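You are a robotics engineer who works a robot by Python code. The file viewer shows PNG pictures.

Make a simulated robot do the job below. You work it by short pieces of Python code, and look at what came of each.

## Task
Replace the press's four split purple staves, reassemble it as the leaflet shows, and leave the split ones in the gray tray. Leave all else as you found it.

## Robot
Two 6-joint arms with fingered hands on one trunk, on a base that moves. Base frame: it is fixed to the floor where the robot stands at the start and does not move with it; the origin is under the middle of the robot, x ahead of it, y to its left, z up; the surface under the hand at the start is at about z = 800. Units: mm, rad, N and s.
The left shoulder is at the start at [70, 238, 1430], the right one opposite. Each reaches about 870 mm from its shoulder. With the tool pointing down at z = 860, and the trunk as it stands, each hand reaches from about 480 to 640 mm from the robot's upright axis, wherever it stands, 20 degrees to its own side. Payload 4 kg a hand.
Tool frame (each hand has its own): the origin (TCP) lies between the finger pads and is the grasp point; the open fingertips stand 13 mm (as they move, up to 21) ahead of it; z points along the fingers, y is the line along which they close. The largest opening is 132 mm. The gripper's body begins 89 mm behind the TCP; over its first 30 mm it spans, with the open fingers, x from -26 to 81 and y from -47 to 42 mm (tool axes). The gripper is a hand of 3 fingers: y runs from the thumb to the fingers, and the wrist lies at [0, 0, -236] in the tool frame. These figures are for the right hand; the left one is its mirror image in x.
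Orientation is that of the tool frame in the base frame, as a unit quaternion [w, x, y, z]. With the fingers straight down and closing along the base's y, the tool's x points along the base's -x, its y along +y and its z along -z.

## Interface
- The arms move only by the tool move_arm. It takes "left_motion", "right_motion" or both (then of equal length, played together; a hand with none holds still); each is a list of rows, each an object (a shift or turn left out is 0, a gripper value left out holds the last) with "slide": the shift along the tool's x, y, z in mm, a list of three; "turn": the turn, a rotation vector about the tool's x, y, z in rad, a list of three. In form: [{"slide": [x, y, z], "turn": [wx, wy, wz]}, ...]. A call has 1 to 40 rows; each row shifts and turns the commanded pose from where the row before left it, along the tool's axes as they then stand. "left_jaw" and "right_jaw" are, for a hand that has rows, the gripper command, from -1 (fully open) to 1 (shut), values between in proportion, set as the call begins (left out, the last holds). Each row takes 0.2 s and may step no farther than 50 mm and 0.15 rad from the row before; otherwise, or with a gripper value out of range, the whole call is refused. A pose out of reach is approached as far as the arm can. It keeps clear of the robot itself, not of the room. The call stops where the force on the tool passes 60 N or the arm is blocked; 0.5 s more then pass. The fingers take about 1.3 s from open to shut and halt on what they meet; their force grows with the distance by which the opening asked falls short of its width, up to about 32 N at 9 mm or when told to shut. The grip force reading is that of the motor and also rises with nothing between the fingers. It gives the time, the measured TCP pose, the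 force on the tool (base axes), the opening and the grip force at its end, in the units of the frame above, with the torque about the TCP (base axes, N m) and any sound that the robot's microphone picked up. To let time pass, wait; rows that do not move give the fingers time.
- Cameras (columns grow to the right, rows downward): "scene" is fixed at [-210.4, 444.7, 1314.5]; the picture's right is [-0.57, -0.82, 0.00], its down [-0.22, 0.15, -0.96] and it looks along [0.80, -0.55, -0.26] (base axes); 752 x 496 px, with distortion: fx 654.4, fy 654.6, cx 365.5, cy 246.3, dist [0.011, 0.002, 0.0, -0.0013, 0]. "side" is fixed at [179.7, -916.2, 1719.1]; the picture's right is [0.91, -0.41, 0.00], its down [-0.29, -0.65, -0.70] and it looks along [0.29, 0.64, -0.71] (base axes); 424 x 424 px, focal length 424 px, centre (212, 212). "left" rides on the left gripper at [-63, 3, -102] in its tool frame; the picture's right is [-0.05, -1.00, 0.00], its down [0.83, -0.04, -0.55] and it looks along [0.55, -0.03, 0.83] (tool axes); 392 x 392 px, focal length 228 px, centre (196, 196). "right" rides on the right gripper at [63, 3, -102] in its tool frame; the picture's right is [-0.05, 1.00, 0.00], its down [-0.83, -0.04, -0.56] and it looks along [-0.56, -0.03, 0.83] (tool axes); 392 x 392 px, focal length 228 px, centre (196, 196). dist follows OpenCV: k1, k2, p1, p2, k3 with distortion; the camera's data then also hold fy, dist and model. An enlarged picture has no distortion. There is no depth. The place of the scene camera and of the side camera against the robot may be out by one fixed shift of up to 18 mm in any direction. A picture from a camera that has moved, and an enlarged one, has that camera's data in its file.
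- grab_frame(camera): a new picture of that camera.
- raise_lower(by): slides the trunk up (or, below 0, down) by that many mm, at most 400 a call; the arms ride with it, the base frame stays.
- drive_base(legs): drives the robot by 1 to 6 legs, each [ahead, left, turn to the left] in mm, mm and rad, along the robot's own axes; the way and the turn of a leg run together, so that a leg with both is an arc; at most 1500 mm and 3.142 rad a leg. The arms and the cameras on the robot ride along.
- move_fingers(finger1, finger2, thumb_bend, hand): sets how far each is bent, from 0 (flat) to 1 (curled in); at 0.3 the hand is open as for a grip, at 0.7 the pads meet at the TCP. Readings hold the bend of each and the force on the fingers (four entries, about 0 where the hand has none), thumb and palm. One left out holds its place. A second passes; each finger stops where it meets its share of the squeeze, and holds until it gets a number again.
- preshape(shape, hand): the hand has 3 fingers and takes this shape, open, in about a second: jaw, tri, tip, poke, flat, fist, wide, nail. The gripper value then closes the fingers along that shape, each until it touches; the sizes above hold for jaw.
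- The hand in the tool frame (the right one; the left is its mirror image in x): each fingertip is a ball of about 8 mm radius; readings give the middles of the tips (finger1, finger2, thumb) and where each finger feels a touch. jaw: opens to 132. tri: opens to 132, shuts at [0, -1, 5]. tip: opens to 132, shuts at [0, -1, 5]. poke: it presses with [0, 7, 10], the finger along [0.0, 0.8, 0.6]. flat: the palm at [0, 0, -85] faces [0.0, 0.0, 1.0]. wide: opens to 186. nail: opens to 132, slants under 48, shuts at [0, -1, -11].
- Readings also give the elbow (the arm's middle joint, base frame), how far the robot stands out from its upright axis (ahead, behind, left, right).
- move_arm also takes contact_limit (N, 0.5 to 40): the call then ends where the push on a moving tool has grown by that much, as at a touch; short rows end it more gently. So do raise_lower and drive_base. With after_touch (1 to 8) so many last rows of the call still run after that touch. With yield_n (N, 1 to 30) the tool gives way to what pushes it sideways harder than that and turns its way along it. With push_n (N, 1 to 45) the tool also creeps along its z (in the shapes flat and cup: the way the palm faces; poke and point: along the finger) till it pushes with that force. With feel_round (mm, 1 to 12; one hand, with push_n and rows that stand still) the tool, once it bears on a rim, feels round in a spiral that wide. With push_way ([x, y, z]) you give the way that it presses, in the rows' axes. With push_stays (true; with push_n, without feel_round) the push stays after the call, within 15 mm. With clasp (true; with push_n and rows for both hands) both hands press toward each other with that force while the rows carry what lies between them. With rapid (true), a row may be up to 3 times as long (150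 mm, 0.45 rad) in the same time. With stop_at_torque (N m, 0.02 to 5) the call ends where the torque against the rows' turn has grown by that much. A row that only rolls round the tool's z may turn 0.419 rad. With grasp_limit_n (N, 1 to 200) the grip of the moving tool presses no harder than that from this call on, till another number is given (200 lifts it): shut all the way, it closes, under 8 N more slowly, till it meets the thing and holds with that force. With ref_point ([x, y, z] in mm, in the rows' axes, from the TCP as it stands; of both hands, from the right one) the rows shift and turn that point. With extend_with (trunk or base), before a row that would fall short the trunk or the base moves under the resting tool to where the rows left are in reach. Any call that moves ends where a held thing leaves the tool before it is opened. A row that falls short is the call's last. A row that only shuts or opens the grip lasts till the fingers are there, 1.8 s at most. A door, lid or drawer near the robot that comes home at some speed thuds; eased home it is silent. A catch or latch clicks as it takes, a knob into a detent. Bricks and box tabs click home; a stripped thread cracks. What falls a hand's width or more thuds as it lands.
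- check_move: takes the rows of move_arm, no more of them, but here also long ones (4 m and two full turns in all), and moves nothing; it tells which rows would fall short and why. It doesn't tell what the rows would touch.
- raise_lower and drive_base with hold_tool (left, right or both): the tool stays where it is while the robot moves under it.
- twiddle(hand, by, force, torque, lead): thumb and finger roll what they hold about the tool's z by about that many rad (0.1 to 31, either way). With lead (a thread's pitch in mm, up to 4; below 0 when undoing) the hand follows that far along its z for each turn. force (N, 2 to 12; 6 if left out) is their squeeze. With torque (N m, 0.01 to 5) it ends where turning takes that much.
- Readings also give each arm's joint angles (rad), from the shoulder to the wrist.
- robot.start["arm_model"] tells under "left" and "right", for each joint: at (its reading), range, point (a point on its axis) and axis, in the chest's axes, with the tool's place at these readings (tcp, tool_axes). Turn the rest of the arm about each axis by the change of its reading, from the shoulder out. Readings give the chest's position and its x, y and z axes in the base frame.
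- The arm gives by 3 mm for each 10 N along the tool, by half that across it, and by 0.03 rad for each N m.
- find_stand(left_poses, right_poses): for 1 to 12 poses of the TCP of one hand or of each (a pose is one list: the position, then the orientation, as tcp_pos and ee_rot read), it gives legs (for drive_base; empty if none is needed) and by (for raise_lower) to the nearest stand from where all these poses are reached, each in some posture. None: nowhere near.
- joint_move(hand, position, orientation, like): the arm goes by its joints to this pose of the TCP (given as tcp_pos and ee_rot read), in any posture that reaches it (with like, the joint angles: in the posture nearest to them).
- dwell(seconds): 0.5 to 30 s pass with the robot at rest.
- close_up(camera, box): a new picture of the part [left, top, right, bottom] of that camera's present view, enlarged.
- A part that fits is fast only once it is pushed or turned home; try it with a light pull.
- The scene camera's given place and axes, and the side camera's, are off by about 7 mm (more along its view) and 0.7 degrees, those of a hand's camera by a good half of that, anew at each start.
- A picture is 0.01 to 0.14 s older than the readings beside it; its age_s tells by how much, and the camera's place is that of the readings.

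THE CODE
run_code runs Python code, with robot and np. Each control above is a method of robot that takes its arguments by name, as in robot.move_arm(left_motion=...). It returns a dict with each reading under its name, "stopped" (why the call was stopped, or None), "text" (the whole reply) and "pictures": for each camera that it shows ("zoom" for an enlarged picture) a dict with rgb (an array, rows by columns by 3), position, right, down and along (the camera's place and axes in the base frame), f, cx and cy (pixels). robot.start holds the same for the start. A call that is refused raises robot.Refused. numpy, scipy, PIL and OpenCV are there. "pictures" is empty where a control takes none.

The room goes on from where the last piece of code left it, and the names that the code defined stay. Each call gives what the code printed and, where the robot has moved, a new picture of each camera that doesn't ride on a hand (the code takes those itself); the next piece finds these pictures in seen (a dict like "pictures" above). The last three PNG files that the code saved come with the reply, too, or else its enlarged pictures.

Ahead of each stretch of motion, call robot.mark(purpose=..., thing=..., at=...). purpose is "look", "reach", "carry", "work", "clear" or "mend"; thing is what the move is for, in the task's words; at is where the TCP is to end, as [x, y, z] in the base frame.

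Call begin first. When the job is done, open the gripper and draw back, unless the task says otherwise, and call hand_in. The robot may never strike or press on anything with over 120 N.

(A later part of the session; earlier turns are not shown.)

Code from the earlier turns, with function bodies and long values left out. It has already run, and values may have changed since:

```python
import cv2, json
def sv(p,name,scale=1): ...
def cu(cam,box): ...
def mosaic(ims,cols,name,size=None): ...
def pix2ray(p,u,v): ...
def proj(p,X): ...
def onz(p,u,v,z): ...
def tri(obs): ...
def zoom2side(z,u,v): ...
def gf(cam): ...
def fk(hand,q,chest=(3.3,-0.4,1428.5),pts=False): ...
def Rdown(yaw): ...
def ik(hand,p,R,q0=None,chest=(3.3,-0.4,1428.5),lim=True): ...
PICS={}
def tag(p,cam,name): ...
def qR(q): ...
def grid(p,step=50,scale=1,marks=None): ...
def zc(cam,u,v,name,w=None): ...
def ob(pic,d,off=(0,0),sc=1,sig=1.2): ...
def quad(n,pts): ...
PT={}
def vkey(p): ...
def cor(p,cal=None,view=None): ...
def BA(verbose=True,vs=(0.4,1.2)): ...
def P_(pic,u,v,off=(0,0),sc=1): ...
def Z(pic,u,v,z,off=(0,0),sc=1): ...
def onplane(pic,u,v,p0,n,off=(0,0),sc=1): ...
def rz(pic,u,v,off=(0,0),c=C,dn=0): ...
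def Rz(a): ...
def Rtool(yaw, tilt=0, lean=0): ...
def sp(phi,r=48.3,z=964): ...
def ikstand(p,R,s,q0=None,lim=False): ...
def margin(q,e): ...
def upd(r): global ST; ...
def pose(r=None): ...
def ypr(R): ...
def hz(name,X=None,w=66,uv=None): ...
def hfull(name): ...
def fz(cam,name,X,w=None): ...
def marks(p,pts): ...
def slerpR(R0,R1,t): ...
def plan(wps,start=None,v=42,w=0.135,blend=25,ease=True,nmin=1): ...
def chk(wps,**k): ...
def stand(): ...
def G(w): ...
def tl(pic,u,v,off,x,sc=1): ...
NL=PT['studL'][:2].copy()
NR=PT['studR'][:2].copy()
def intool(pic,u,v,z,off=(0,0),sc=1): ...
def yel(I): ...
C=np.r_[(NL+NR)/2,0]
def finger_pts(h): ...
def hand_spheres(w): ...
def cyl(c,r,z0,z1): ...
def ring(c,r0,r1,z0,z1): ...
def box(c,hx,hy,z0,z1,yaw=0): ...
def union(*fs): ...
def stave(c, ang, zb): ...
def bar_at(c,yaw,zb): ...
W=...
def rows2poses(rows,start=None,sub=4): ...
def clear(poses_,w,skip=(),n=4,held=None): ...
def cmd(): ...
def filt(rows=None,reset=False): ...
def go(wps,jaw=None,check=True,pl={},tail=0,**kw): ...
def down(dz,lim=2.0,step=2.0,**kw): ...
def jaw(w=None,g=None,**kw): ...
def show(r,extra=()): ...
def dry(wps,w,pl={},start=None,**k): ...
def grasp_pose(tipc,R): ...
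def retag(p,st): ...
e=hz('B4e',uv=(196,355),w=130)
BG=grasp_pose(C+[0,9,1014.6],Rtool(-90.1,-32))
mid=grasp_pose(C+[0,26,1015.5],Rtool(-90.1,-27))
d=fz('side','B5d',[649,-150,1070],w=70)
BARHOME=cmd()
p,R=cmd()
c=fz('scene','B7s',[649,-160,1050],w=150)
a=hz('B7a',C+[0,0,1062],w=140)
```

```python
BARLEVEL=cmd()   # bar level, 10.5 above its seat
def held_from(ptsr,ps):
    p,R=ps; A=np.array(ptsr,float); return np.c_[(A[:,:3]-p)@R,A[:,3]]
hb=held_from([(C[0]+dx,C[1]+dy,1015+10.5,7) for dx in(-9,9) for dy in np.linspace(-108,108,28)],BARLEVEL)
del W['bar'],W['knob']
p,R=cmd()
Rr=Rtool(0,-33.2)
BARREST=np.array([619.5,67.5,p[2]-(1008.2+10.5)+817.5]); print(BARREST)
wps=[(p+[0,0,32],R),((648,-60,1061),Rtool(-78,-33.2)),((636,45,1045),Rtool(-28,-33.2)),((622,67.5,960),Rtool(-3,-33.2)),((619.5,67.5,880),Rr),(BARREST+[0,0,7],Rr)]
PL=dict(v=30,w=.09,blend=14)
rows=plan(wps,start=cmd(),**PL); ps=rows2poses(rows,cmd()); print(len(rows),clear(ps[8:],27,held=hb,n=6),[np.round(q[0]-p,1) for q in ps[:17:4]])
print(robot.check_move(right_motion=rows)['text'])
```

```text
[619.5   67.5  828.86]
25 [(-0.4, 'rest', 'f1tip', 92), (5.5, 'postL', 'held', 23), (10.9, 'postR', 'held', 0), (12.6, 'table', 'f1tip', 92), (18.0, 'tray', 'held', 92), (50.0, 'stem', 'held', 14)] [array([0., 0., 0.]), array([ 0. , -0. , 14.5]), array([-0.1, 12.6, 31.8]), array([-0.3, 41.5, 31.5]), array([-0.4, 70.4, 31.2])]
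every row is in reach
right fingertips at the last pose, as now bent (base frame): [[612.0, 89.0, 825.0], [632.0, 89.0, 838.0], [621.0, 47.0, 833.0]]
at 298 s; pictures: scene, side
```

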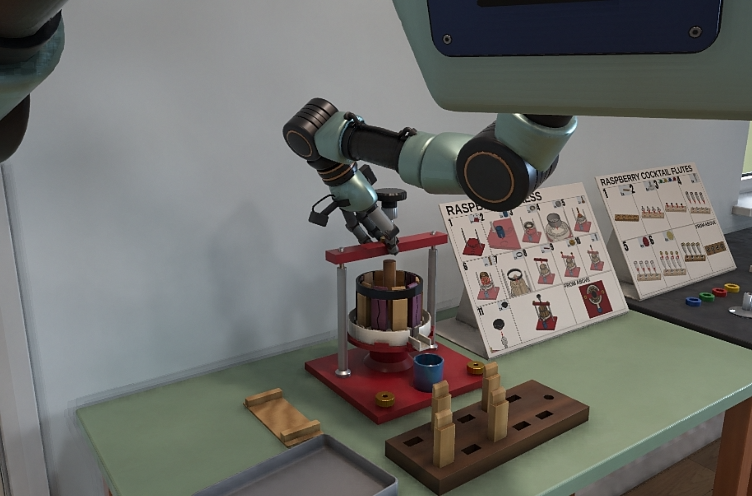

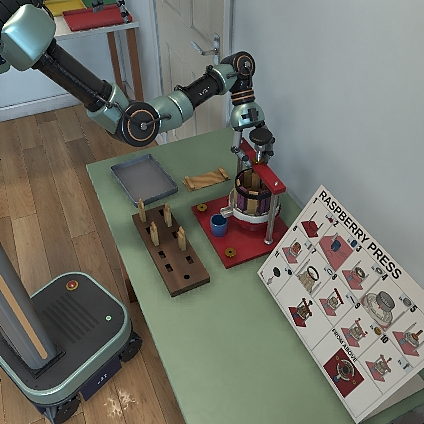

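```python
def multi(segs,start=None):
    start=start or cmd(); rows=[]
    for wps,pl in segs:
        if wps is None: rows+= [dict(slide=[0,0,0])]*pl; continue
        rows+=plan(wps,start=start,**pl); start=(np.array(wps[-1][0],float),wps[-1][1])
    return rows
def run(rows,jaw=None,check=True,**kw):
    if check:
        c=robot.check_move(right_motion=rows)
        if 'would fall short' in c['text']: print('NOT MOVED',c['text']); raise RuntimeError('unreachable')
    if jaw is not None: kw['right_jaw']=jaw
    tg=rows2poses(rows,cmd(),1)[-1][0]
    r=upd(robot.move_arm(right_motion=rows,**kw)); show(r); print('   rows',len(rows),'err',pose()[0]-tg)
    if r['stopped']: filt(reset=True)
    else: filt(rows)
    return r
p,R=cmd()
rows=multi([([(p+[0,0,38],R)],dict(v=9)),([((648,-60,1068),Rtool(-78,-33.2)),((636,45,1055),Rtool(-28,-33.2)),((622,67.5,960),Rtool(-3,-33.2)),((619.5,67.5,880),Rr),(BARREST+[0,0,7],Rr)],PL)])
ps=rows2poses(rows,cmd()); print(len(rows),clear(ps[24:],27,held=hb,n=6))
run(rows)
down(12,lim=4,step=2)
c=fz('scene','B8s',[625,67,850],w=190); d=fz('side','B8d',[625,67,850],w=90)
mosaic([c,cv2.resize(d['rgb'],(496,496))],2,'a.png')
```

```text
30 [(-0.4, 'rest', 'f1tip', 96), (12.6, 'table', 'f1tip', 96), (13.3, 'postL', 'held', 27), (17.0, 'postR', 'held', 4), (17.9, 'tray', 'held', 96), (52.9, 'stem', 'f1tip', 0)]
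t 305.3 stop: None | pos [620.   68.9 835.8] ypr [ -0.43 -32.99  -0.25] F [0.3, -0.7, -6.4] T [0.01, 0.06, -0.02] w 27.1 gf 31.7
   q [0.143, 0.003, 0.0, 1.14, -0.33, -0.777, -0.951] chest z 1465.7 tips [[11.6, 20.9, 5.0], [-11.5, 21.1, 5.0], [0.6, -22.0, 3.0]] ff [15.2, 14.3, 0.0, 0.0, 29.6, 0.0]
    right_touch : [[11.6, 15.7, 5.4], [-11.4, 15.3, 4.4], [-0.2, -16.6, 3.0]]
   rows 30 err [ 0.5   1.4  -0.06]
t 307.0 stop: stopped in row 6 (right hand): the force on the tool changed by as much as was asked; the commanded pose now lies on the row's line, as far along as the tool got | pos [619.9  68.8 829.1] ypr [ -0.56 -32.99  -0.29] F [-0.6, 0.0, -3.7] T [0.03, -0.04, 0.03] w 27.4 gf 32.2
   q [0.152, 0.003, 0.0, 1.108, -0.337, -0.752, -0.941] chest z 1465.7 tips [[11.6, 20.9, 5.0], [-11.5, 21.1, 5.0], [0.6, -22.0, 3.0]] ff [15.0, 15.8, 0.0, 0.0, 30.8, 0.0]
    right_touch : [[12.3, 15.5, 4.5], [-12.9, 16.0, 5.0], [-0.6, -15.1, 2.5]]
at 307 s; pictures: scene, side, a.png
```

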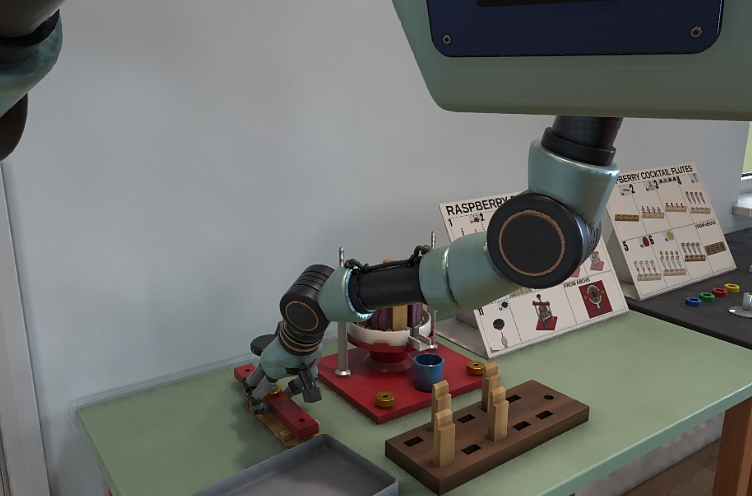

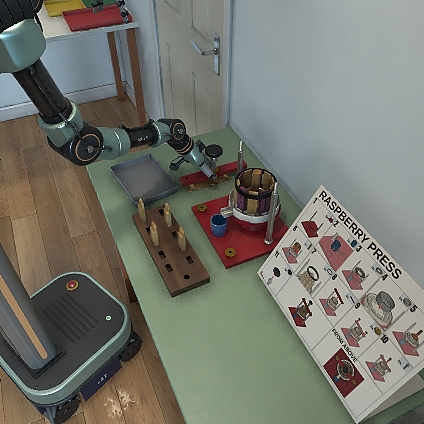

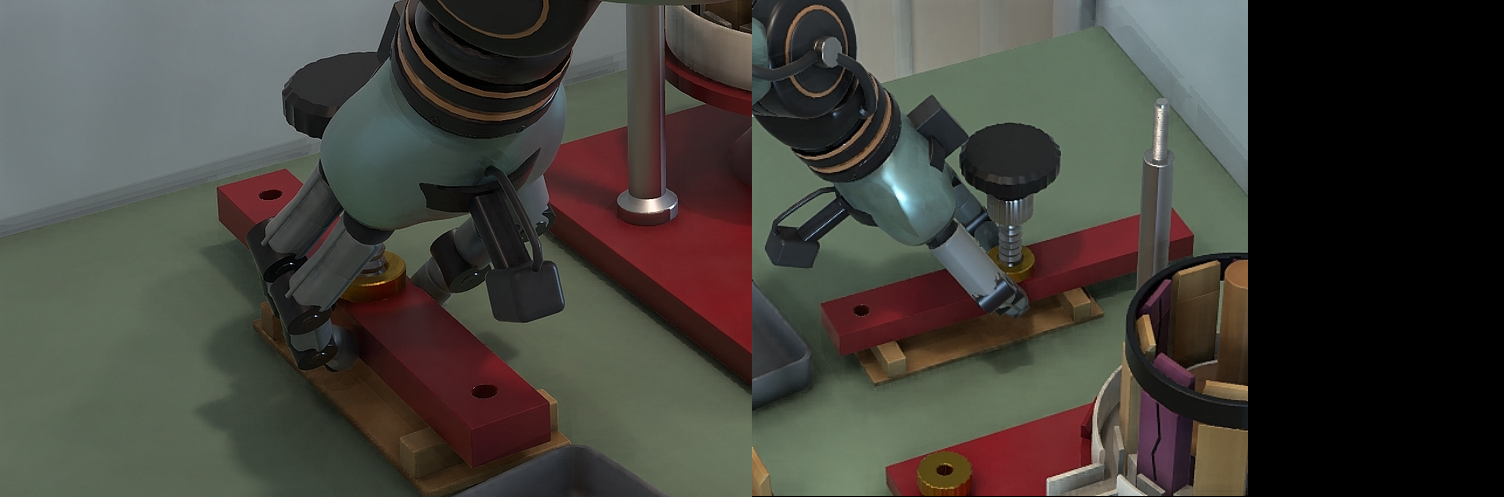

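```python
p,R=cmd()
robot.mark(purpose='clear',thing='crossbar',at=[619,68,828])
rows=plan([(p+[0,0,-1.0],R)],start=cmd())
run(rows,check=False)
jaw(48)
BARREST_pose=cmd(); print(BARREST_pose[0],ypr(BARREST_pose[1]))
W['bar']=bar_at([628.3,68,0],90,817.5); W['rest']=union(box((602,67.5),80,32,804,807),box((543,67.5),6,30,804,817.5),box((662,67.5),6,30,804,817.5))
p,R=cmd()
seg1=[(p-R[:,2]*45,R),((565,45,950),Rtool(-15,-24))]
seg2=[((555,-70,1020),Rtool(-55,-10)),((590,-155,1036),Rtool(-85,-2)),((C[0],C[1],1030),Rtool(-90)),((C[0],C[1],995),Rtool(-90))]
rows=plan(seg1+seg2,start=cmd(),blend=16); ps=rows2poses(rows,cmd())
print(len(rows)); print(clear(ps[:10],48),clear(ps[6:],90),clear(ps[10:],132,n=6)); print(robot.check_move(right_motion=rows)['text'])
```

```text
t 307.3 stop: None | pos [619.8  68.8 829. ] ypr [ -0.47 -33.1   -0.38] F [0.0, -0.7, -3.3] T [0.06, 0.01, -0.04] w 27.4 gf 32.2
   q [0.152, 0.003, 0.0, 1.107, -0.339, -0.75, -0.939] chest z 1465.7 tips [[11.6, 20.9, 5.0], [-11.5, 21.1, 5.0], [0.6, -22.0, 3.0]] ff [15.1, 15.8, 0.1, 0.0, 31.1, 0.0]
    right_touch : [[11.1, 16.7, 4.5], [-12.0, 15.9, 4.7], [0.1, -16.2, 3.7]]
   rows 1 err [0.13 0.77 0.9 ]
t 308.7 stop: None | pos [619.2  68.3 827.8] ypr [ -0.3  -33.1   -0.21] F [0.1, 0.3, 0.0] T [-0.05, -0.02, -0.02] w 47.1 gf 0.1
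   q [0.155, 0.003, 0.0, 1.098, -0.342, -0.745, -0.935] chest z 1467.0 tips [[12.2, 32.0, 6.4], [-12.0, 31.9, 4.9], [-0.5, -33.1, 4.0]] ff [0.0, 0.0, 0.0, 0.1, 0.0, 0.0]
    right_mean force : [-0.16, -0.22, -0.32]
[619.59  68.22 828.19] [ -0.27 -33.11  -0.18]
17
[(2.6, 'rest', 'f1tip', 0), (5.0, 'table', 'f1tip', 0), (7.4, 'bar', 'palm', 0), (35.0, 'tray', 'cam', 0)] [(10.0, 'bar', 'f2tip', 7), (12.2, 's18', 'f1tip', 62), (12.2, 's342', 'f2tip', 62), (12.4, 's162', 'thtip', 62)] [(-0.6, 'postL', 'f2tip', 34), (20.3, 'hoop', 'thtip', 58), (21.8, 's162', 'thtip', 58), (21.8, 's198', 'thtip', 58), (22.5, 's18', 'f1tip', 58), (22.5, 's342', 'f2tip', 58)]
every row is in reach
right fingertips at the last pose, as now bent (base frame): [[680.0, -155.0, 989.0], [680.0, -179.0, 990.0], [615.0, -167.0, 991.0]]
at 309 s; pictures: scene, side
```

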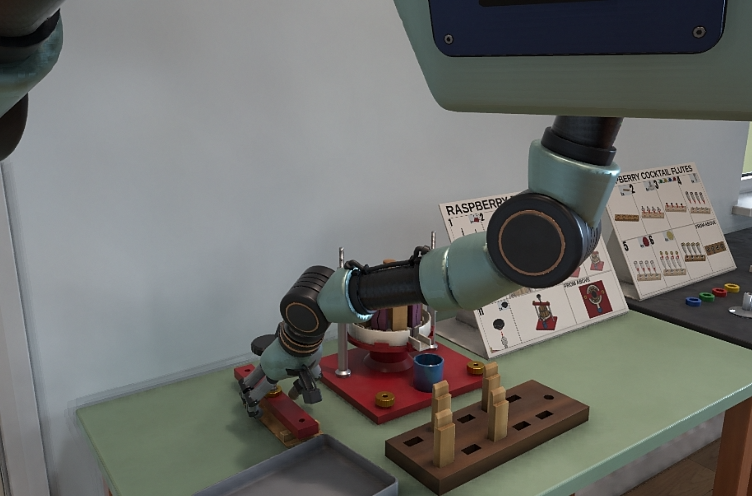

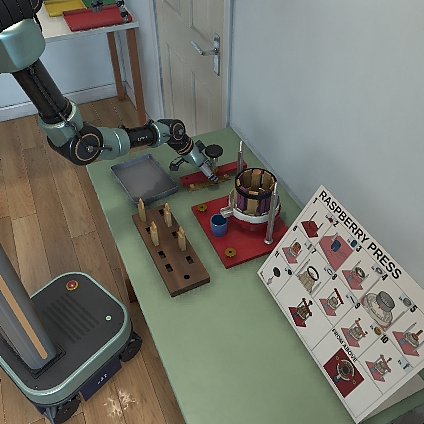

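```python
seg2=[((528,-65,1010),Rtool(-55,-12)),((570,-163,1032),Rtool(-87,-3)),((C[0],C[1],1030),Rtool(-90)),((C[0],C[1],997),Rtool(-90))]
rows=plan(seg1+seg2,start=cmd(),blend=16); ps=rows2poses(rows,cmd())
cl=clear(ps[10:],132,n=4); print(cl,clear(ps[:12],100))
assert cl[0][0]>10
robot.mark(purpose='reach',thing='hoop',at=[648,-168,964])
run(rows,jaw=-1)
a=hfull('H1'); b=hz('H1a',C+[0,0,960],w=220); c=fz('scene','H1s',[649,-167,965]); d=fz('side','H1d',[649,-167,950])
mosaic([cv2.resize(b['rgb'],(784,784)),cv2.resize(a['rgb'],(784,784)),c,cv2.resize(d['rgb'],(496,496))],2,'a.png')
```

```text
[(18.5, 'stem', 'f2tip', 43), (19.2, 'postL', 'f1tip', 37), (22.0, 'hoop', 'thtip', 58), (23.1, 's162', 'thtip', 58)] [(5.1, 'table', 'f1tip', 0), (7.4, 'bar', 'palm', 0), (20.8, 'rest', 'f1tip', 0), (35.0, 'tray', 'cam', 0)]
t 313.2 stop: None | pos [ 647.2 -167.4  997.3] ypr [-89.84  -0.08  -0.08] F [-0.1, 0.3, -0.6] T [0.02, -0.04, 0.01] w 131.7 gf 0.1
   q [0.314, 0.677, 0.0, 1.257, 0.637, -1.632, 0.236] chest z 1466.2 tips [[12.4, 72.9, 5.1], [-12.7, 74.0, 5.1], [-0.1, -74.4, 4.3]] ff [0.0, 0.1, 0.0, 0.0, 0.0, 0.0]
   rows 17 err [-1.23  0.16  0.3 ]
at 313 s; pictures: scene, side, a.png
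```

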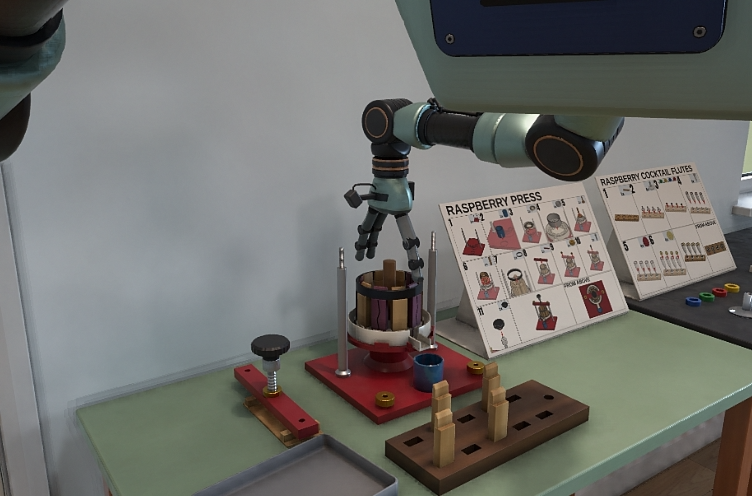

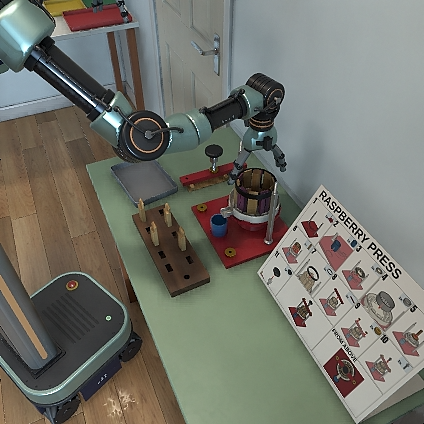

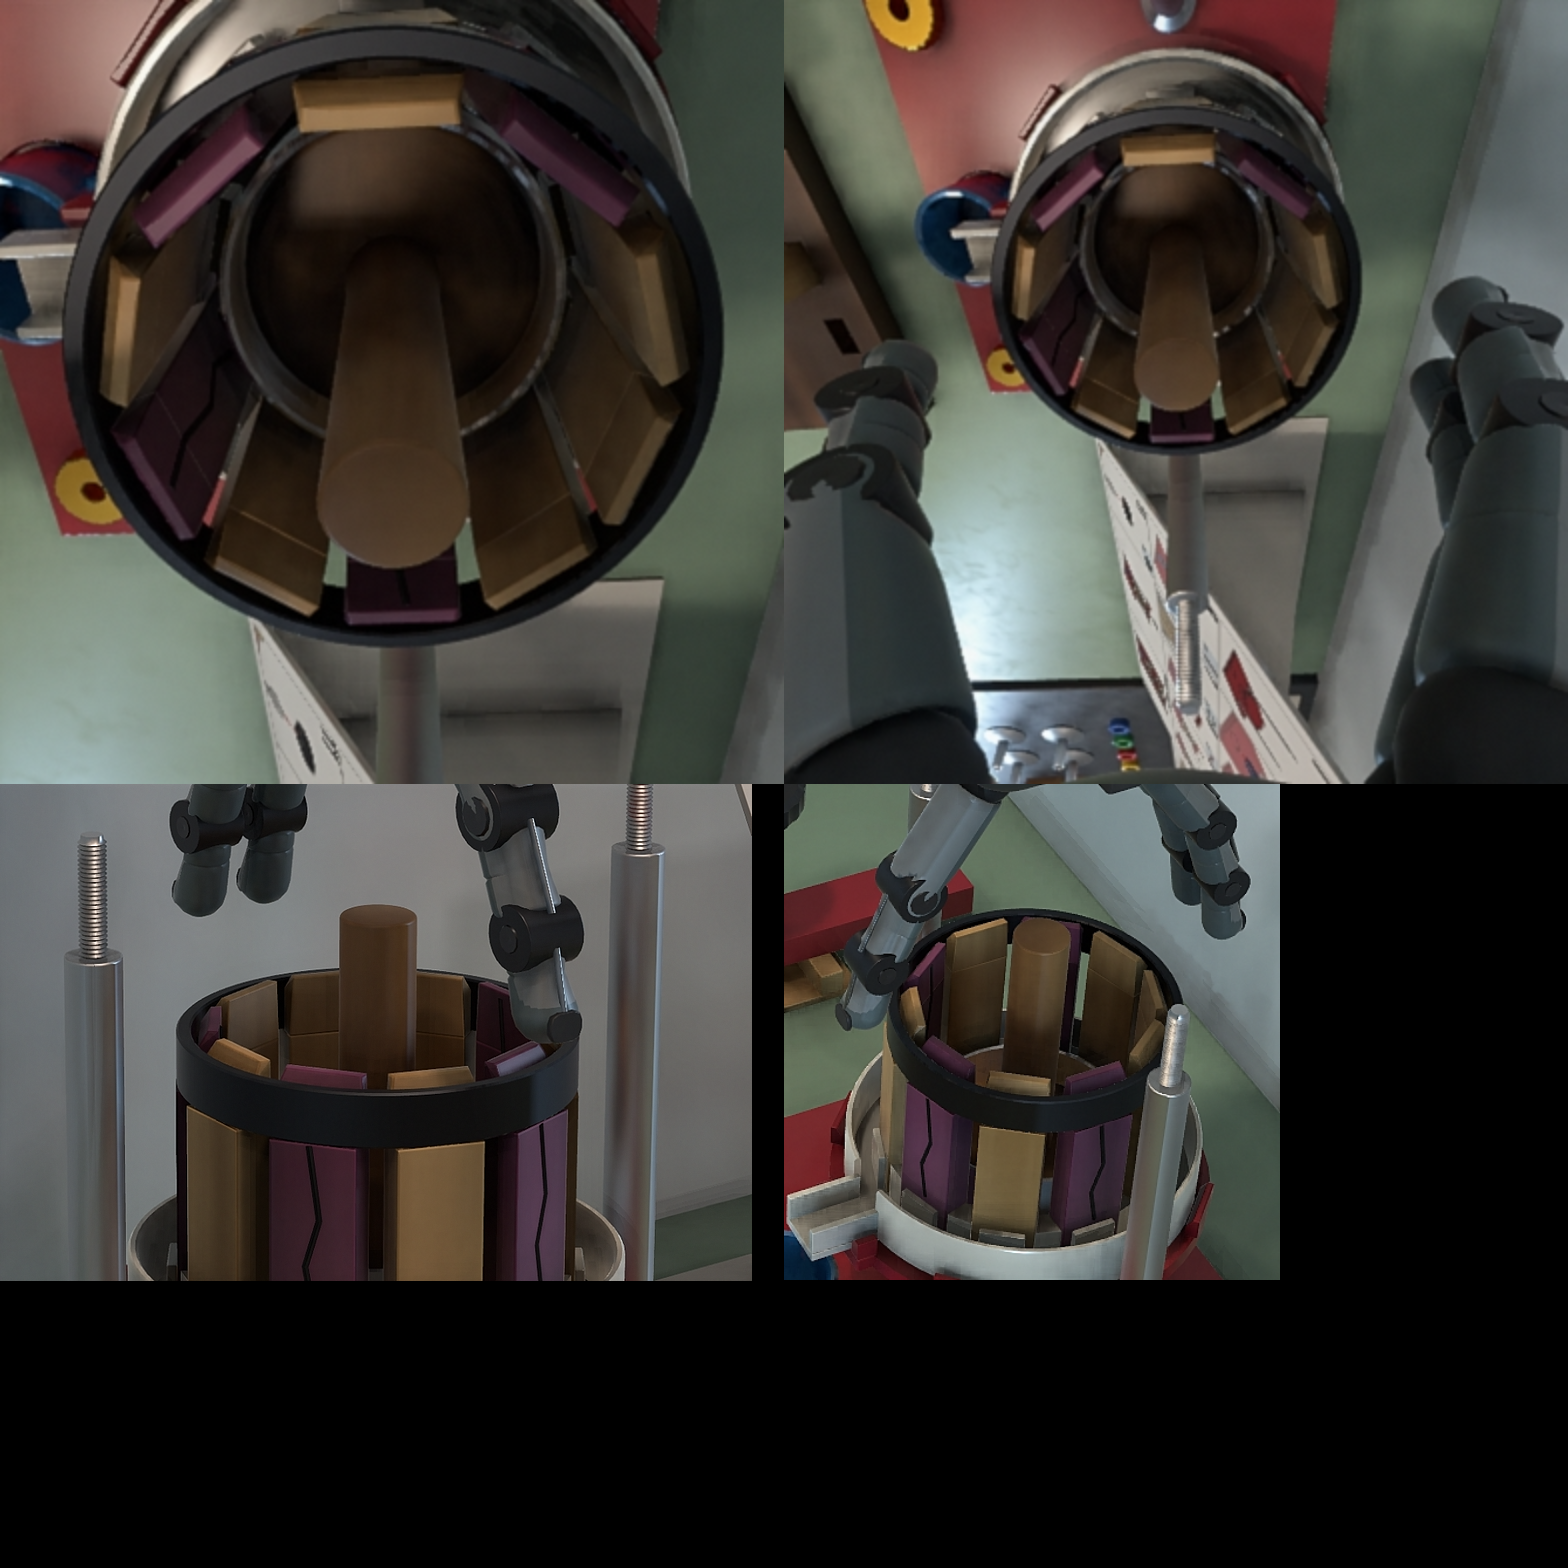

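```python
def circ(c,r,z,n=72): a=np.linspace(0,2*np.pi,n+1); return np.c_[c[0]+r*np.cos(a),c[1]+r*np.sin(a),np.full(n+1,z)]
def over(p,lines,sc=1,pts=(),gain=1.0):
    if isinstance(p,str): p=PICS[p]
    im=cv2.resize(p['rgb'],None,fx=sc,fy=sc,interpolation=cv2.INTER_CUBIC); 
    if gain!=1: im=(255*(im/255.)**(1/gain)).astype(np.uint8)
    im=np.ascontiguousarray(im); q=cor(p)
    for L in lines:
        col=(0,255,255)
        if isinstance(L,tuple): L,col=L
        uv=(proj(q,L)+.5)*sc-.5
        cv2.polylines(im,[np.int32(np.round(np.clip(uv,-2e4,2e4)*16))],False,col,1,cv2.LINE_AA,4)
    for X in pts:
        u,v=(proj(q,X)+.5)*sc-.5; cv2.drawMarker(im,(int(round(u)),int(round(v))),(0,255,0),cv2.MARKER_CROSS,9,1)
    return im
Ls=[circ(C,57.5,967),circ(C,53.2,967),circ(C,10.7,999)]
hz('H1b',PT['studR']-[0,0,15],w=100)
mosaic([over('H1a',Ls,2,gain=1.5),over('H1b',[circ(NR,7.2,1008.3),circ(NR,3,1039.3)],2),over('H1s',Ls+[circ(NR,7.2,1008.3),circ(NL,7.2,1008.3)]),over('H1d',Ls+[circ(NR,7.2,1008.3)],496/424)],2,'a.png')
```

```text
at 313 s; pictures: a.png
```

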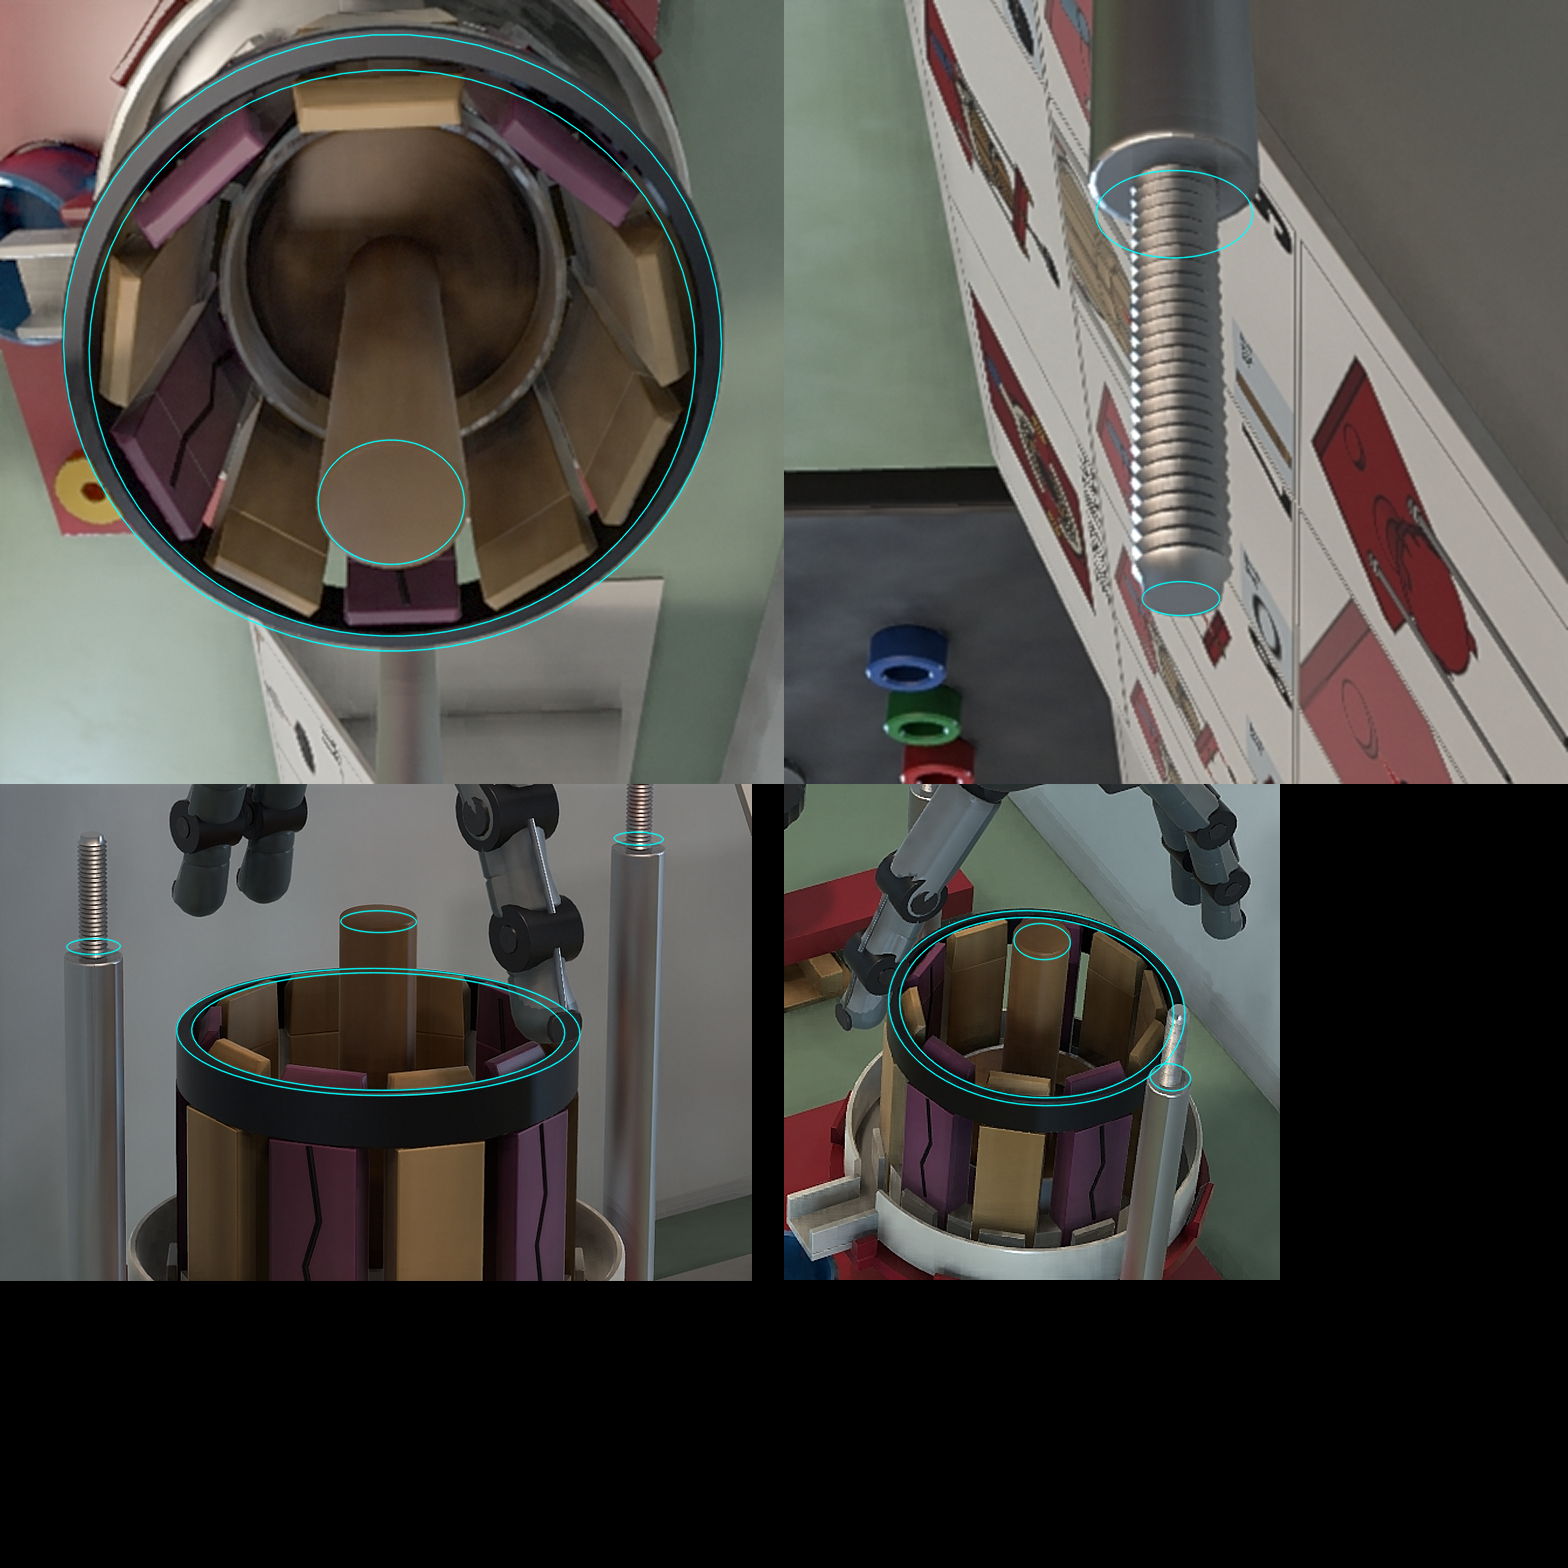

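```python
ob('H1b',dict(studR=(1182,599)),off=(784,0),sc=2,sig=1.5)
W['postL']=union(cyl(NL,7.6,817,1005.5),cyl(NL,4,1005,1039.5)); W['postR']=union(cyl(NR,7.6,817,1005.5),cyl(NR,4,1005,1039.5)); W['stem']=cyl(C,10.7,900,1000.5)
go([((C[0]-.3,C[1]+.5,963.8),Rtool(-90))],pl=dict(v=14))
jaw(g=1,grasp_limit_n=16)
HOOPHOME=cmd(); print(HOOPHOME[0],ypr(HOOPHOME[1]))
hfull('H2'); hz('H2a',C+[0,0,960],w=260)
robot.mark(purpose='carry',thing='hoop',at=[648,-167,990])
p,R=cmd()
go([(p+[0,0,26],R)],pl=dict(v=5),contact_limit=8,tail=2)
b=hz('H3a',C+[0,0,975],w=300); c=fz('scene','H3s',[649,-167,965])
mosaic([cv2.resize(b['rgb'],(496,496)),c],2,'a.png')
```

```text
t 314.5 stop: None | pos [ 647.4 -166.2  964.5] ypr [-89.84  -0.16   0.  ] F [-0.8, -0.4, -0.2] T [0.02, -0.02, -0.01] w 131.7 gf 0.1
   q [0.325, 0.632, 0.0, 1.161, 0.592, -1.557, 0.194] chest z 1466.2 tips [[12.4, 72.9, 5.1], [-12.7, 74.0, 5.1], [-0.1, -74.4, 4.3]] ff [0.0, 0.0, 0.1, 0.0, 0.0, 0.1]
   rows 4 err [-0.74  0.86  0.7 ]
t 316.0 stop: None | pos [ 647.5 -166.1  964.5] ypr [-89.84  -0.16   0.16] F [0.2, -0.2, 1.7] T [-0.02, 0.07, 0.0] w 108.8 gf 16.4
   q [0.326, 0.632, 0.0, 1.161, 0.592, -1.559, 0.194] chest z 1466.2 tips [[12.3, 61.4, 5.0], [-11.6, 61.2, 4.9], [0.5, -65.1, 4.6]] ff [4.1, 5.6, 0.1, 0.0, 9.5, 0.0]
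    right_mean force : [-0.06, 0.19, -0.24]
    right_touch : [[11.0, 55.4, 4.9], [-11.5, 54.6, 4.7], [0.1, -57.4, 1.8]]
[ 647.87 -166.71  964.07] [-89.94  -0.06   0.04]
t 318.0 stop: None | pos [ 647.3 -166.9  990.5] ypr [-89.84  -0.16   0.  ] F [0.4, 0.1, -1.8] T [0.0, -0.03, 0.06] w 107.5 gf 16.3
   q [0.314, 0.67, 0.0, 1.241, 0.63, -1.618, 0.229] chest z 1466.1 tips [[12.5, 61.3, 5.8], [-11.6, 61.2, 4.9], [0.2, -63.4, 4.9]] ff [7.5, 8.5, 0.0, 0.0, 15.9, 0.1]
    right_mean force : [0.15, 0.19, -1.72]
    right_touch : [[10.6, 56.0, 5.9], [-11.2, 55.7, 5.0], [0.1, -58.0, 2.1]]
   rows 9 err [-0.57 -0.19  0.43]
at 318 s; pictures: scene, side, a.png
```

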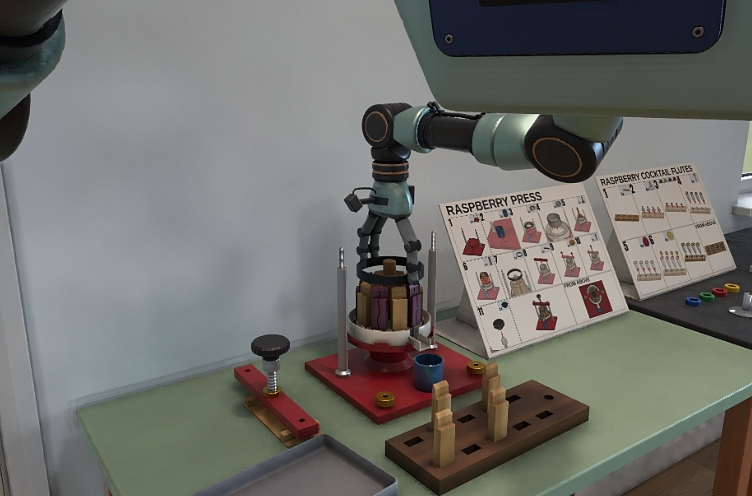

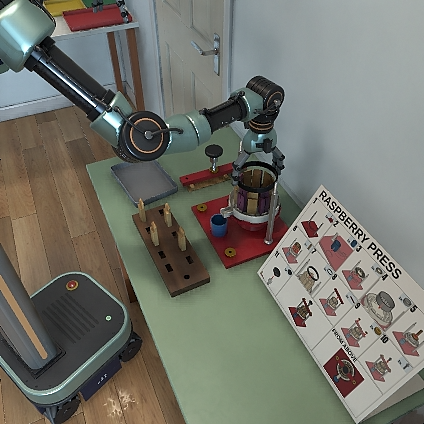

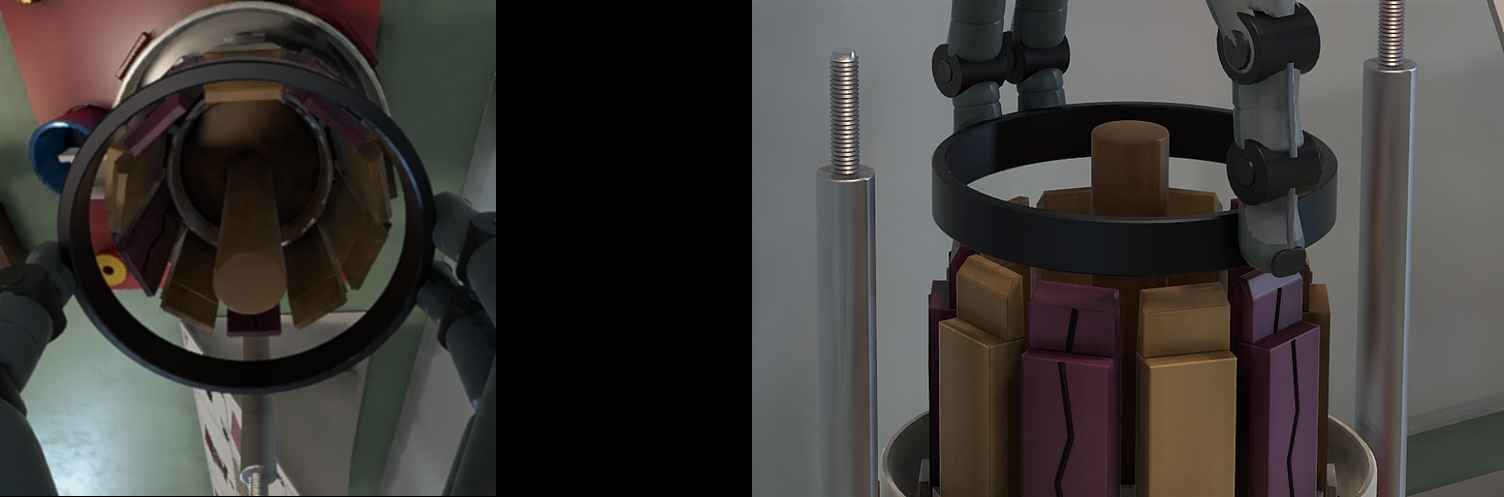

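```python
del W['hoop']
hh=held_from([(X[0],X[1],X[2],3) for z in (954+26,964+26) for X in circ(C,55.3,z,36)],cmd())
p,R=cmd(); HP=np.array([465.,-398.])
wps=[(p+[0,0,42],R),((560,-190,1030),R),((490,-330,960),R),((HP[0],HP[1],870),R),((HP[0],HP[1],824),R)]
rows=plan(wps,start=cmd(),blend=16,v=40); ps=rows2poses(rows,cmd()); cl=clear(ps[4:],108,held=hh,n=6); print(len(rows),cl,clear(ps,108,held=hh,n=12))
print(robot.check_move(right_motion=rows)['text'])
```

```text
13 [(6.3, 'table', 'held', 48), (15.4, 'stem', 'f1tip', 10), (27.1, 's126', 'held', 0), (27.1, 's162', 'held', 0), (27.1, 's18', 'held', 0), (27.1, 's198', 'held', 0)] [(6.3, 'table', 'held', 52), (7.4, 's126', 'held', 0), (7.4, 's234', 'held', 0), (7.4, 's306', 'held', 0), (7.4, 's54', 'held', 0), (7.5, 's162', 'held', 0), (7.5, 's18', 'held', 0), (7.5, 's198', 'held', 0), (7.5, 's342', 'held', 0), (7.6, 's270', 'held', 0), (7.6, 's90', 'held', 0), (15.4, 'stem', 'f1tip', 14)]
right hand would fall short: row 7, 8 (row 7: the arm can't take that pose from this posture; short by 11.0 mm and 0.0 rad; another posture of the arm reaches the last pose; with extend_with the robot looks for a place from which the rows are in reach)
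right fingertips at the last pose, as now bent (base frame): [[527.0, -386.0, 818.0], [527.0, -410.0, 819.0], [402.0, -398.0, 818.0]]
at 318 s; pictures: scene, side
```

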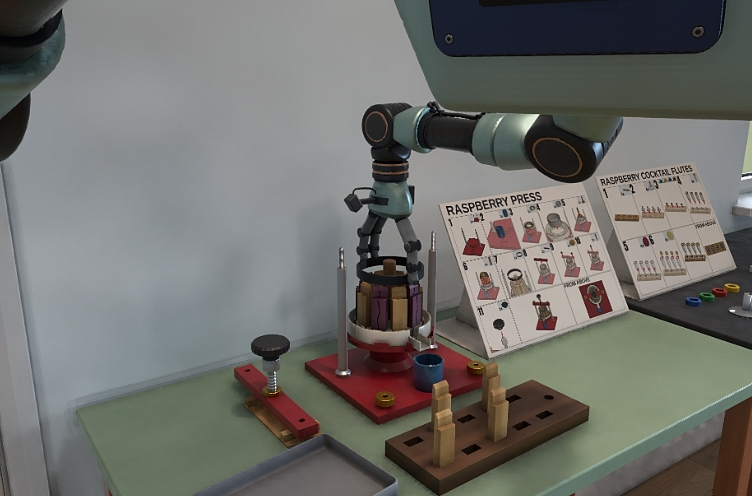

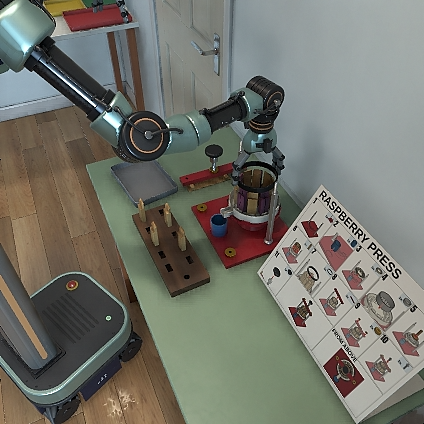

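```python
def qpath(ps,every=4,q0=None):
    q=np.array(ST['right_joint angles'] if q0 is None else q0); s=(-10,100,25,ST['chest position'][2]-1428.5); out=[]
    for p_,R_ in ps[::every]:
        q,e=ikstand(p_,R_,s,q0=q); out.append(np.r_[p_,q,e])
    return np.array(out)
print(qpath(ps))
for wp in ([(p+[0,0,42],R),((565,-185,1032),R),((545,-290,975),R),((500,-385,900),R),((485,-400,860),R),((485,-400,824),R)],):
    rows=plan(wp,start=cmd(),blend=16,v=40); ps=rows2poses(rows,cmd()); print(qpath(ps)); print(clear(ps[4:],108,held=hh,n=6)); print(robot.check_move(right_motion=rows)['text'])
```

```text
[[ 647.75 -166.75  990.16    0.32    0.66    0.      1.22    0.62   -1.61    0.22    0.  ]
 [ 647.75 -166.75 1010.13    0.32    0.69    0.      1.27    0.65   -1.66    0.24    0.  ]
 [ 630.04 -171.44 1031.73    0.24    0.77    0.      1.41    0.75   -1.7     0.32    0.  ]
 [ 591.44 -181.67 1030.78    0.05    0.89    0.      1.57    0.89   -1.63    0.44    0.  ]
 [ 556.61 -198.08 1025.88   -0.16    1.06    0.      1.69    1.05   -1.47    0.54    0.  ]
 [ 539.76 -230.47 1009.77   -0.34    1.21    0.      1.68    1.17   -1.27    0.55    0.  ]
 [ 523.46 -263.08  993.46   -0.56    1.37    0.      1.66    1.32   -1.03    0.53    0.  ]
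 [ 507.16 -295.69  977.16   -0.83    1.57    0.      1.6     1.53   -0.75    0.48    2.15]
 [ 491.37 -327.76  959.53   -0.92    1.57    0.      1.53    1.62   -0.66    0.37    4.09]
 [ 481.67 -352.65  930.03   -0.73    1.31    0.      1.43    1.43   -0.82    0.25    0.  ]
 [ 473.03 -376.15  898.92   -0.6     1.14    0.      1.29    1.34   -0.89    0.1     0.  ]
 [ 465.54 -396.52  865.8    -0.47    1.01    0.      1.11    1.28   -0.91   -0.06    0.  ]
 [ 465.   -398.    837.98   -0.34    0.91    0.      0.97    1.2    -0.93   -0.16    0.  ]
 [ 465.   -398.    824.     -0.28    0.87    0.      0.89    1.17   -0.92   -0.21    0.  ]]
[[ 647.75 -166.75  990.16    0.32    0.66    0.      1.22    0.62   -1.61    0.22    0.  ]
 [ 647.75 -166.75 1009.75    0.32    0.69    0.      1.27    0.65   -1.66    0.24    0.  ]
 [ 631.01 -170.44 1032.13    0.25    0.76    0.      1.4     0.74   -1.7     0.32    0.  ]
 [ 592.75 -178.88 1032.06    0.06    0.88    0.      1.57    0.88   -1.64    0.44    0.  ]
 [ 562.64 -197.69 1025.11   -0.13    1.03    0.      1.67    1.02   -1.5     0.52    0.  ]
 [ 556.12 -231.64 1006.68   -0.23    1.11    0.      1.61    1.1    -1.36    0.47    0.  ]
 [ 549.65 -265.6   988.25   -0.31    1.16    0.      1.54    1.17   -1.25    0.41    0.  ]
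 [ 541.02 -298.17  968.46   -0.38    1.18    0.      1.46    1.22   -1.15    0.32    0.  ]
 [ 527.45 -327.06  945.74   -0.43    1.17    0.      1.38    1.25   -1.08    0.24    0.  ]
 [ 513.79 -355.88  922.99   -0.44    1.13    0.      1.28    1.27   -1.03    0.13    0.  ]
 [ 500.09 -383.3   898.78   -0.42    1.07    0.      1.16    1.28   -0.99    0.      0.  ]
 [ 487.46 -397.54  864.76   -0.34    0.97    0.      1.01    1.23   -0.98   -0.12    0.  ]
 [ 485.   -400.    837.71   -0.22    0.89    0.      0.87    1.16   -0.97   -0.22    0.  ]
 [ 485.   -400.    824.     -0.16    0.85    0.      0.77    1.13   -0.96   -0.28    0.  ]]
[(6.3, 'table', 'held', 48), (15.1, 'stem', 'f1tip', 10), (17.2, 'postR', 'f2', 18), (21.6, 's234', 'held', 18), (22.0, 's198', 'held', 17), (22.9, 'leaflet', 'f2tip', 48)]
every row is in reach
right fingertips at the last pose, as now bent (base frame): [[547.0, -388.0, 817.0], [547.0, -412.0, 818.0], [422.0, -400.0, 818.0]]
at 318 s; pictures: scene, side
```

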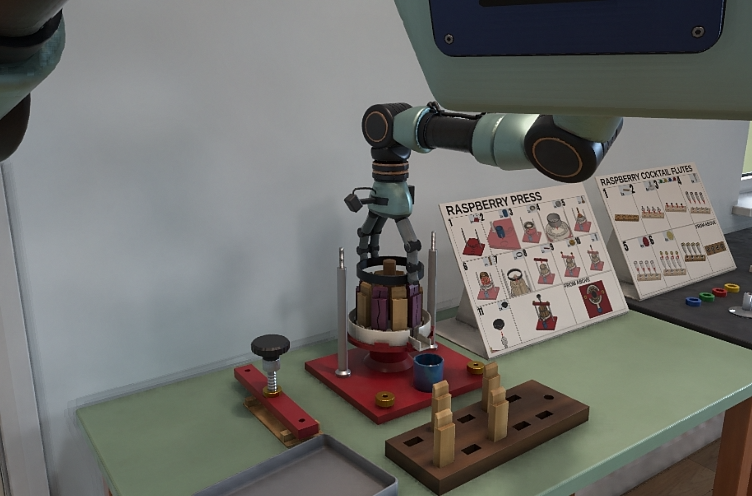

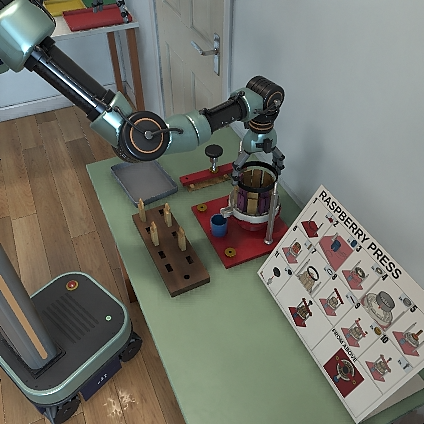

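```python
HP=np.array([485.,-400.])
wp=[(p+[0,0,43],R),((556,-180,1032),R),((538,-285,972),R),((498,-385,900),R),((485,-400,860),R),((485,-400,823),R)]
rows=plan(wp,start=cmd(),blend=16,v=36); ps=rows2poses(rows,cmd()); print(clear(ps[4:],108,held=hh,n=6))
robot.mark(purpose='carry',thing='hoop',at=[485,-400,818])
run(rows)
down(10,lim=2,step=1.5)
b=hz('H4a',np.r_[HP,815],w=300); c=fz('scene','H4s',[649,-167,945],w=140); d=fz('side','H4d',[649,-167,940])
mosaic([cv2.resize(b['rgb'],(496,496)),cv2.resize(d['rgb'],(496,496)),c['rgb'][:,128:624]],3,'a.png')
```

```text
[(5.3, 'table', 'held', 56), (17.6, 'stem', 'f1tip', 13), (22.1, 's198', 'held', 21), (22.1, 's234', 'held', 21), (22.3, 'leaflet', 'f2tip', 56), (24.2, 's126', 'held', 0)]
t 321.8 stop: None | pos [ 485.3 -400.5  819.6] ypr [-89.84  -0.16   0.  ] F [0.0, 0.3, -1.7] T [-0.01, 0.04, 0.01] w 107.3 gf 16.2
   q [-0.161, 0.845, 0.0, 0.782, 1.129, -0.951, -0.276] chest z 1466.3 tips [[12.5, 61.3, 5.8], [-11.6, 61.2, 4.9], [0.2, -63.4, 4.9]] ff [7.2, 8.4, 0.1, 0.0, 15.4, 0.1]
    right_touch : [[11.1, 56.3, 6.3], [-11.5, 55.7, 4.4], [-0.5, -56.7, 2.9]]
   rows 15 err [ 0.3 -0.5 -3.4]
t 324.1 stop: stopped in row 7 (right hand): the force on the tool changed by as much as was asked; the commanded pose now lies on the row's line, as far along as the tool got | pos [ 485.5 -401.   812.7] ypr [-89.84  -0.08  -0.08] F [0.1, 1.4, -1.2] T [-0.01, 0.0, 0.01] w 107.2 gf 15.8
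   q [-0.117, 0.824, 0.0, 0.721, 1.115, -0.942, -0.314] chest z 1466.3 tips [[12.5, 61.3, 5.8], [-11.6, 61.2, 4.9], [0.2, -63.4, 4.9]] ff [8.1, 8.5, 0.1, 0.0, 15.8, 0.1]
    right_touch : [[10.9, 56.1, 5.9], [-11.6, 56.4, 4.6], [-1.0, -58.1, 2.2]]
at 324 s; pictures: scene, side, a.png
```

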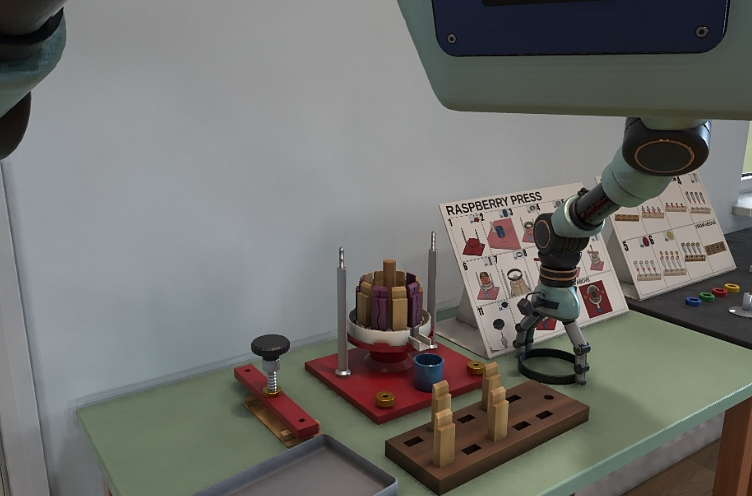

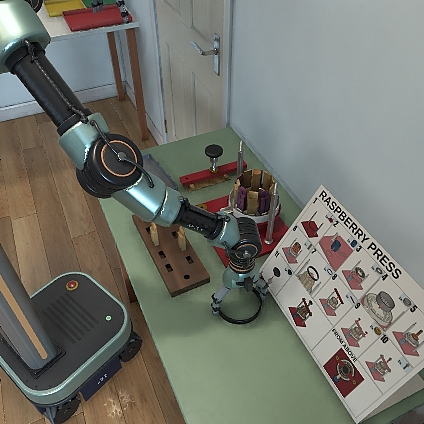

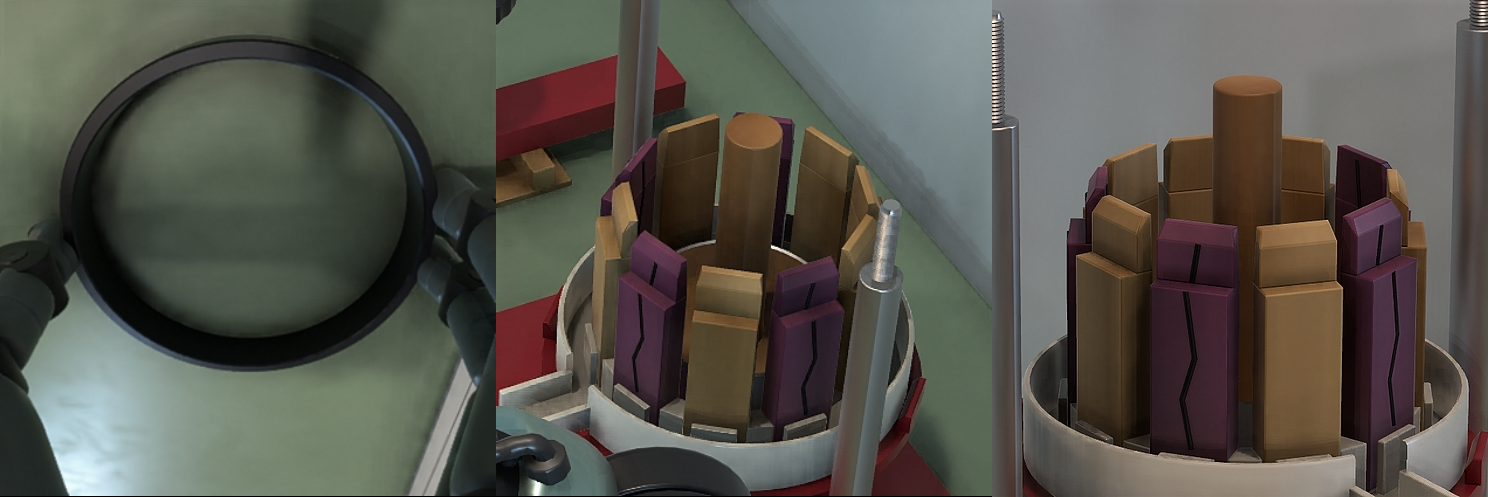

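```python
c=fz('scene','H5s',np.r_[HP,815]); d=fz('side','H5d',np.r_[HP,815])
p,R=pose(); tips=[p+R@np.array(t) for t in ST['right_fingertips']]
Ls=[circ(p,57.5,p[2]-13),circ(p,57.5,p[2]+3)]
mosaic([over(c,Ls,pts=tips),over(d,Ls,496/424,pts=tips)],2,'a.png')
print('rack bottom',onplane('rk',415,990,PT['C3'],(1,0,0),sc=2),onplane('rk',1456,461,PT['C1'],(1,0,0),sc=2), PT['C3'],PT['C1'])
```

```text
rack bottom [326.21 -10.78 800.56] [ 337.79 -314.45  800.29] [326.21  -9.9  824.1 ] [ 337.79 -314.42  823.24]
at 324 s; pictures: a.png
```

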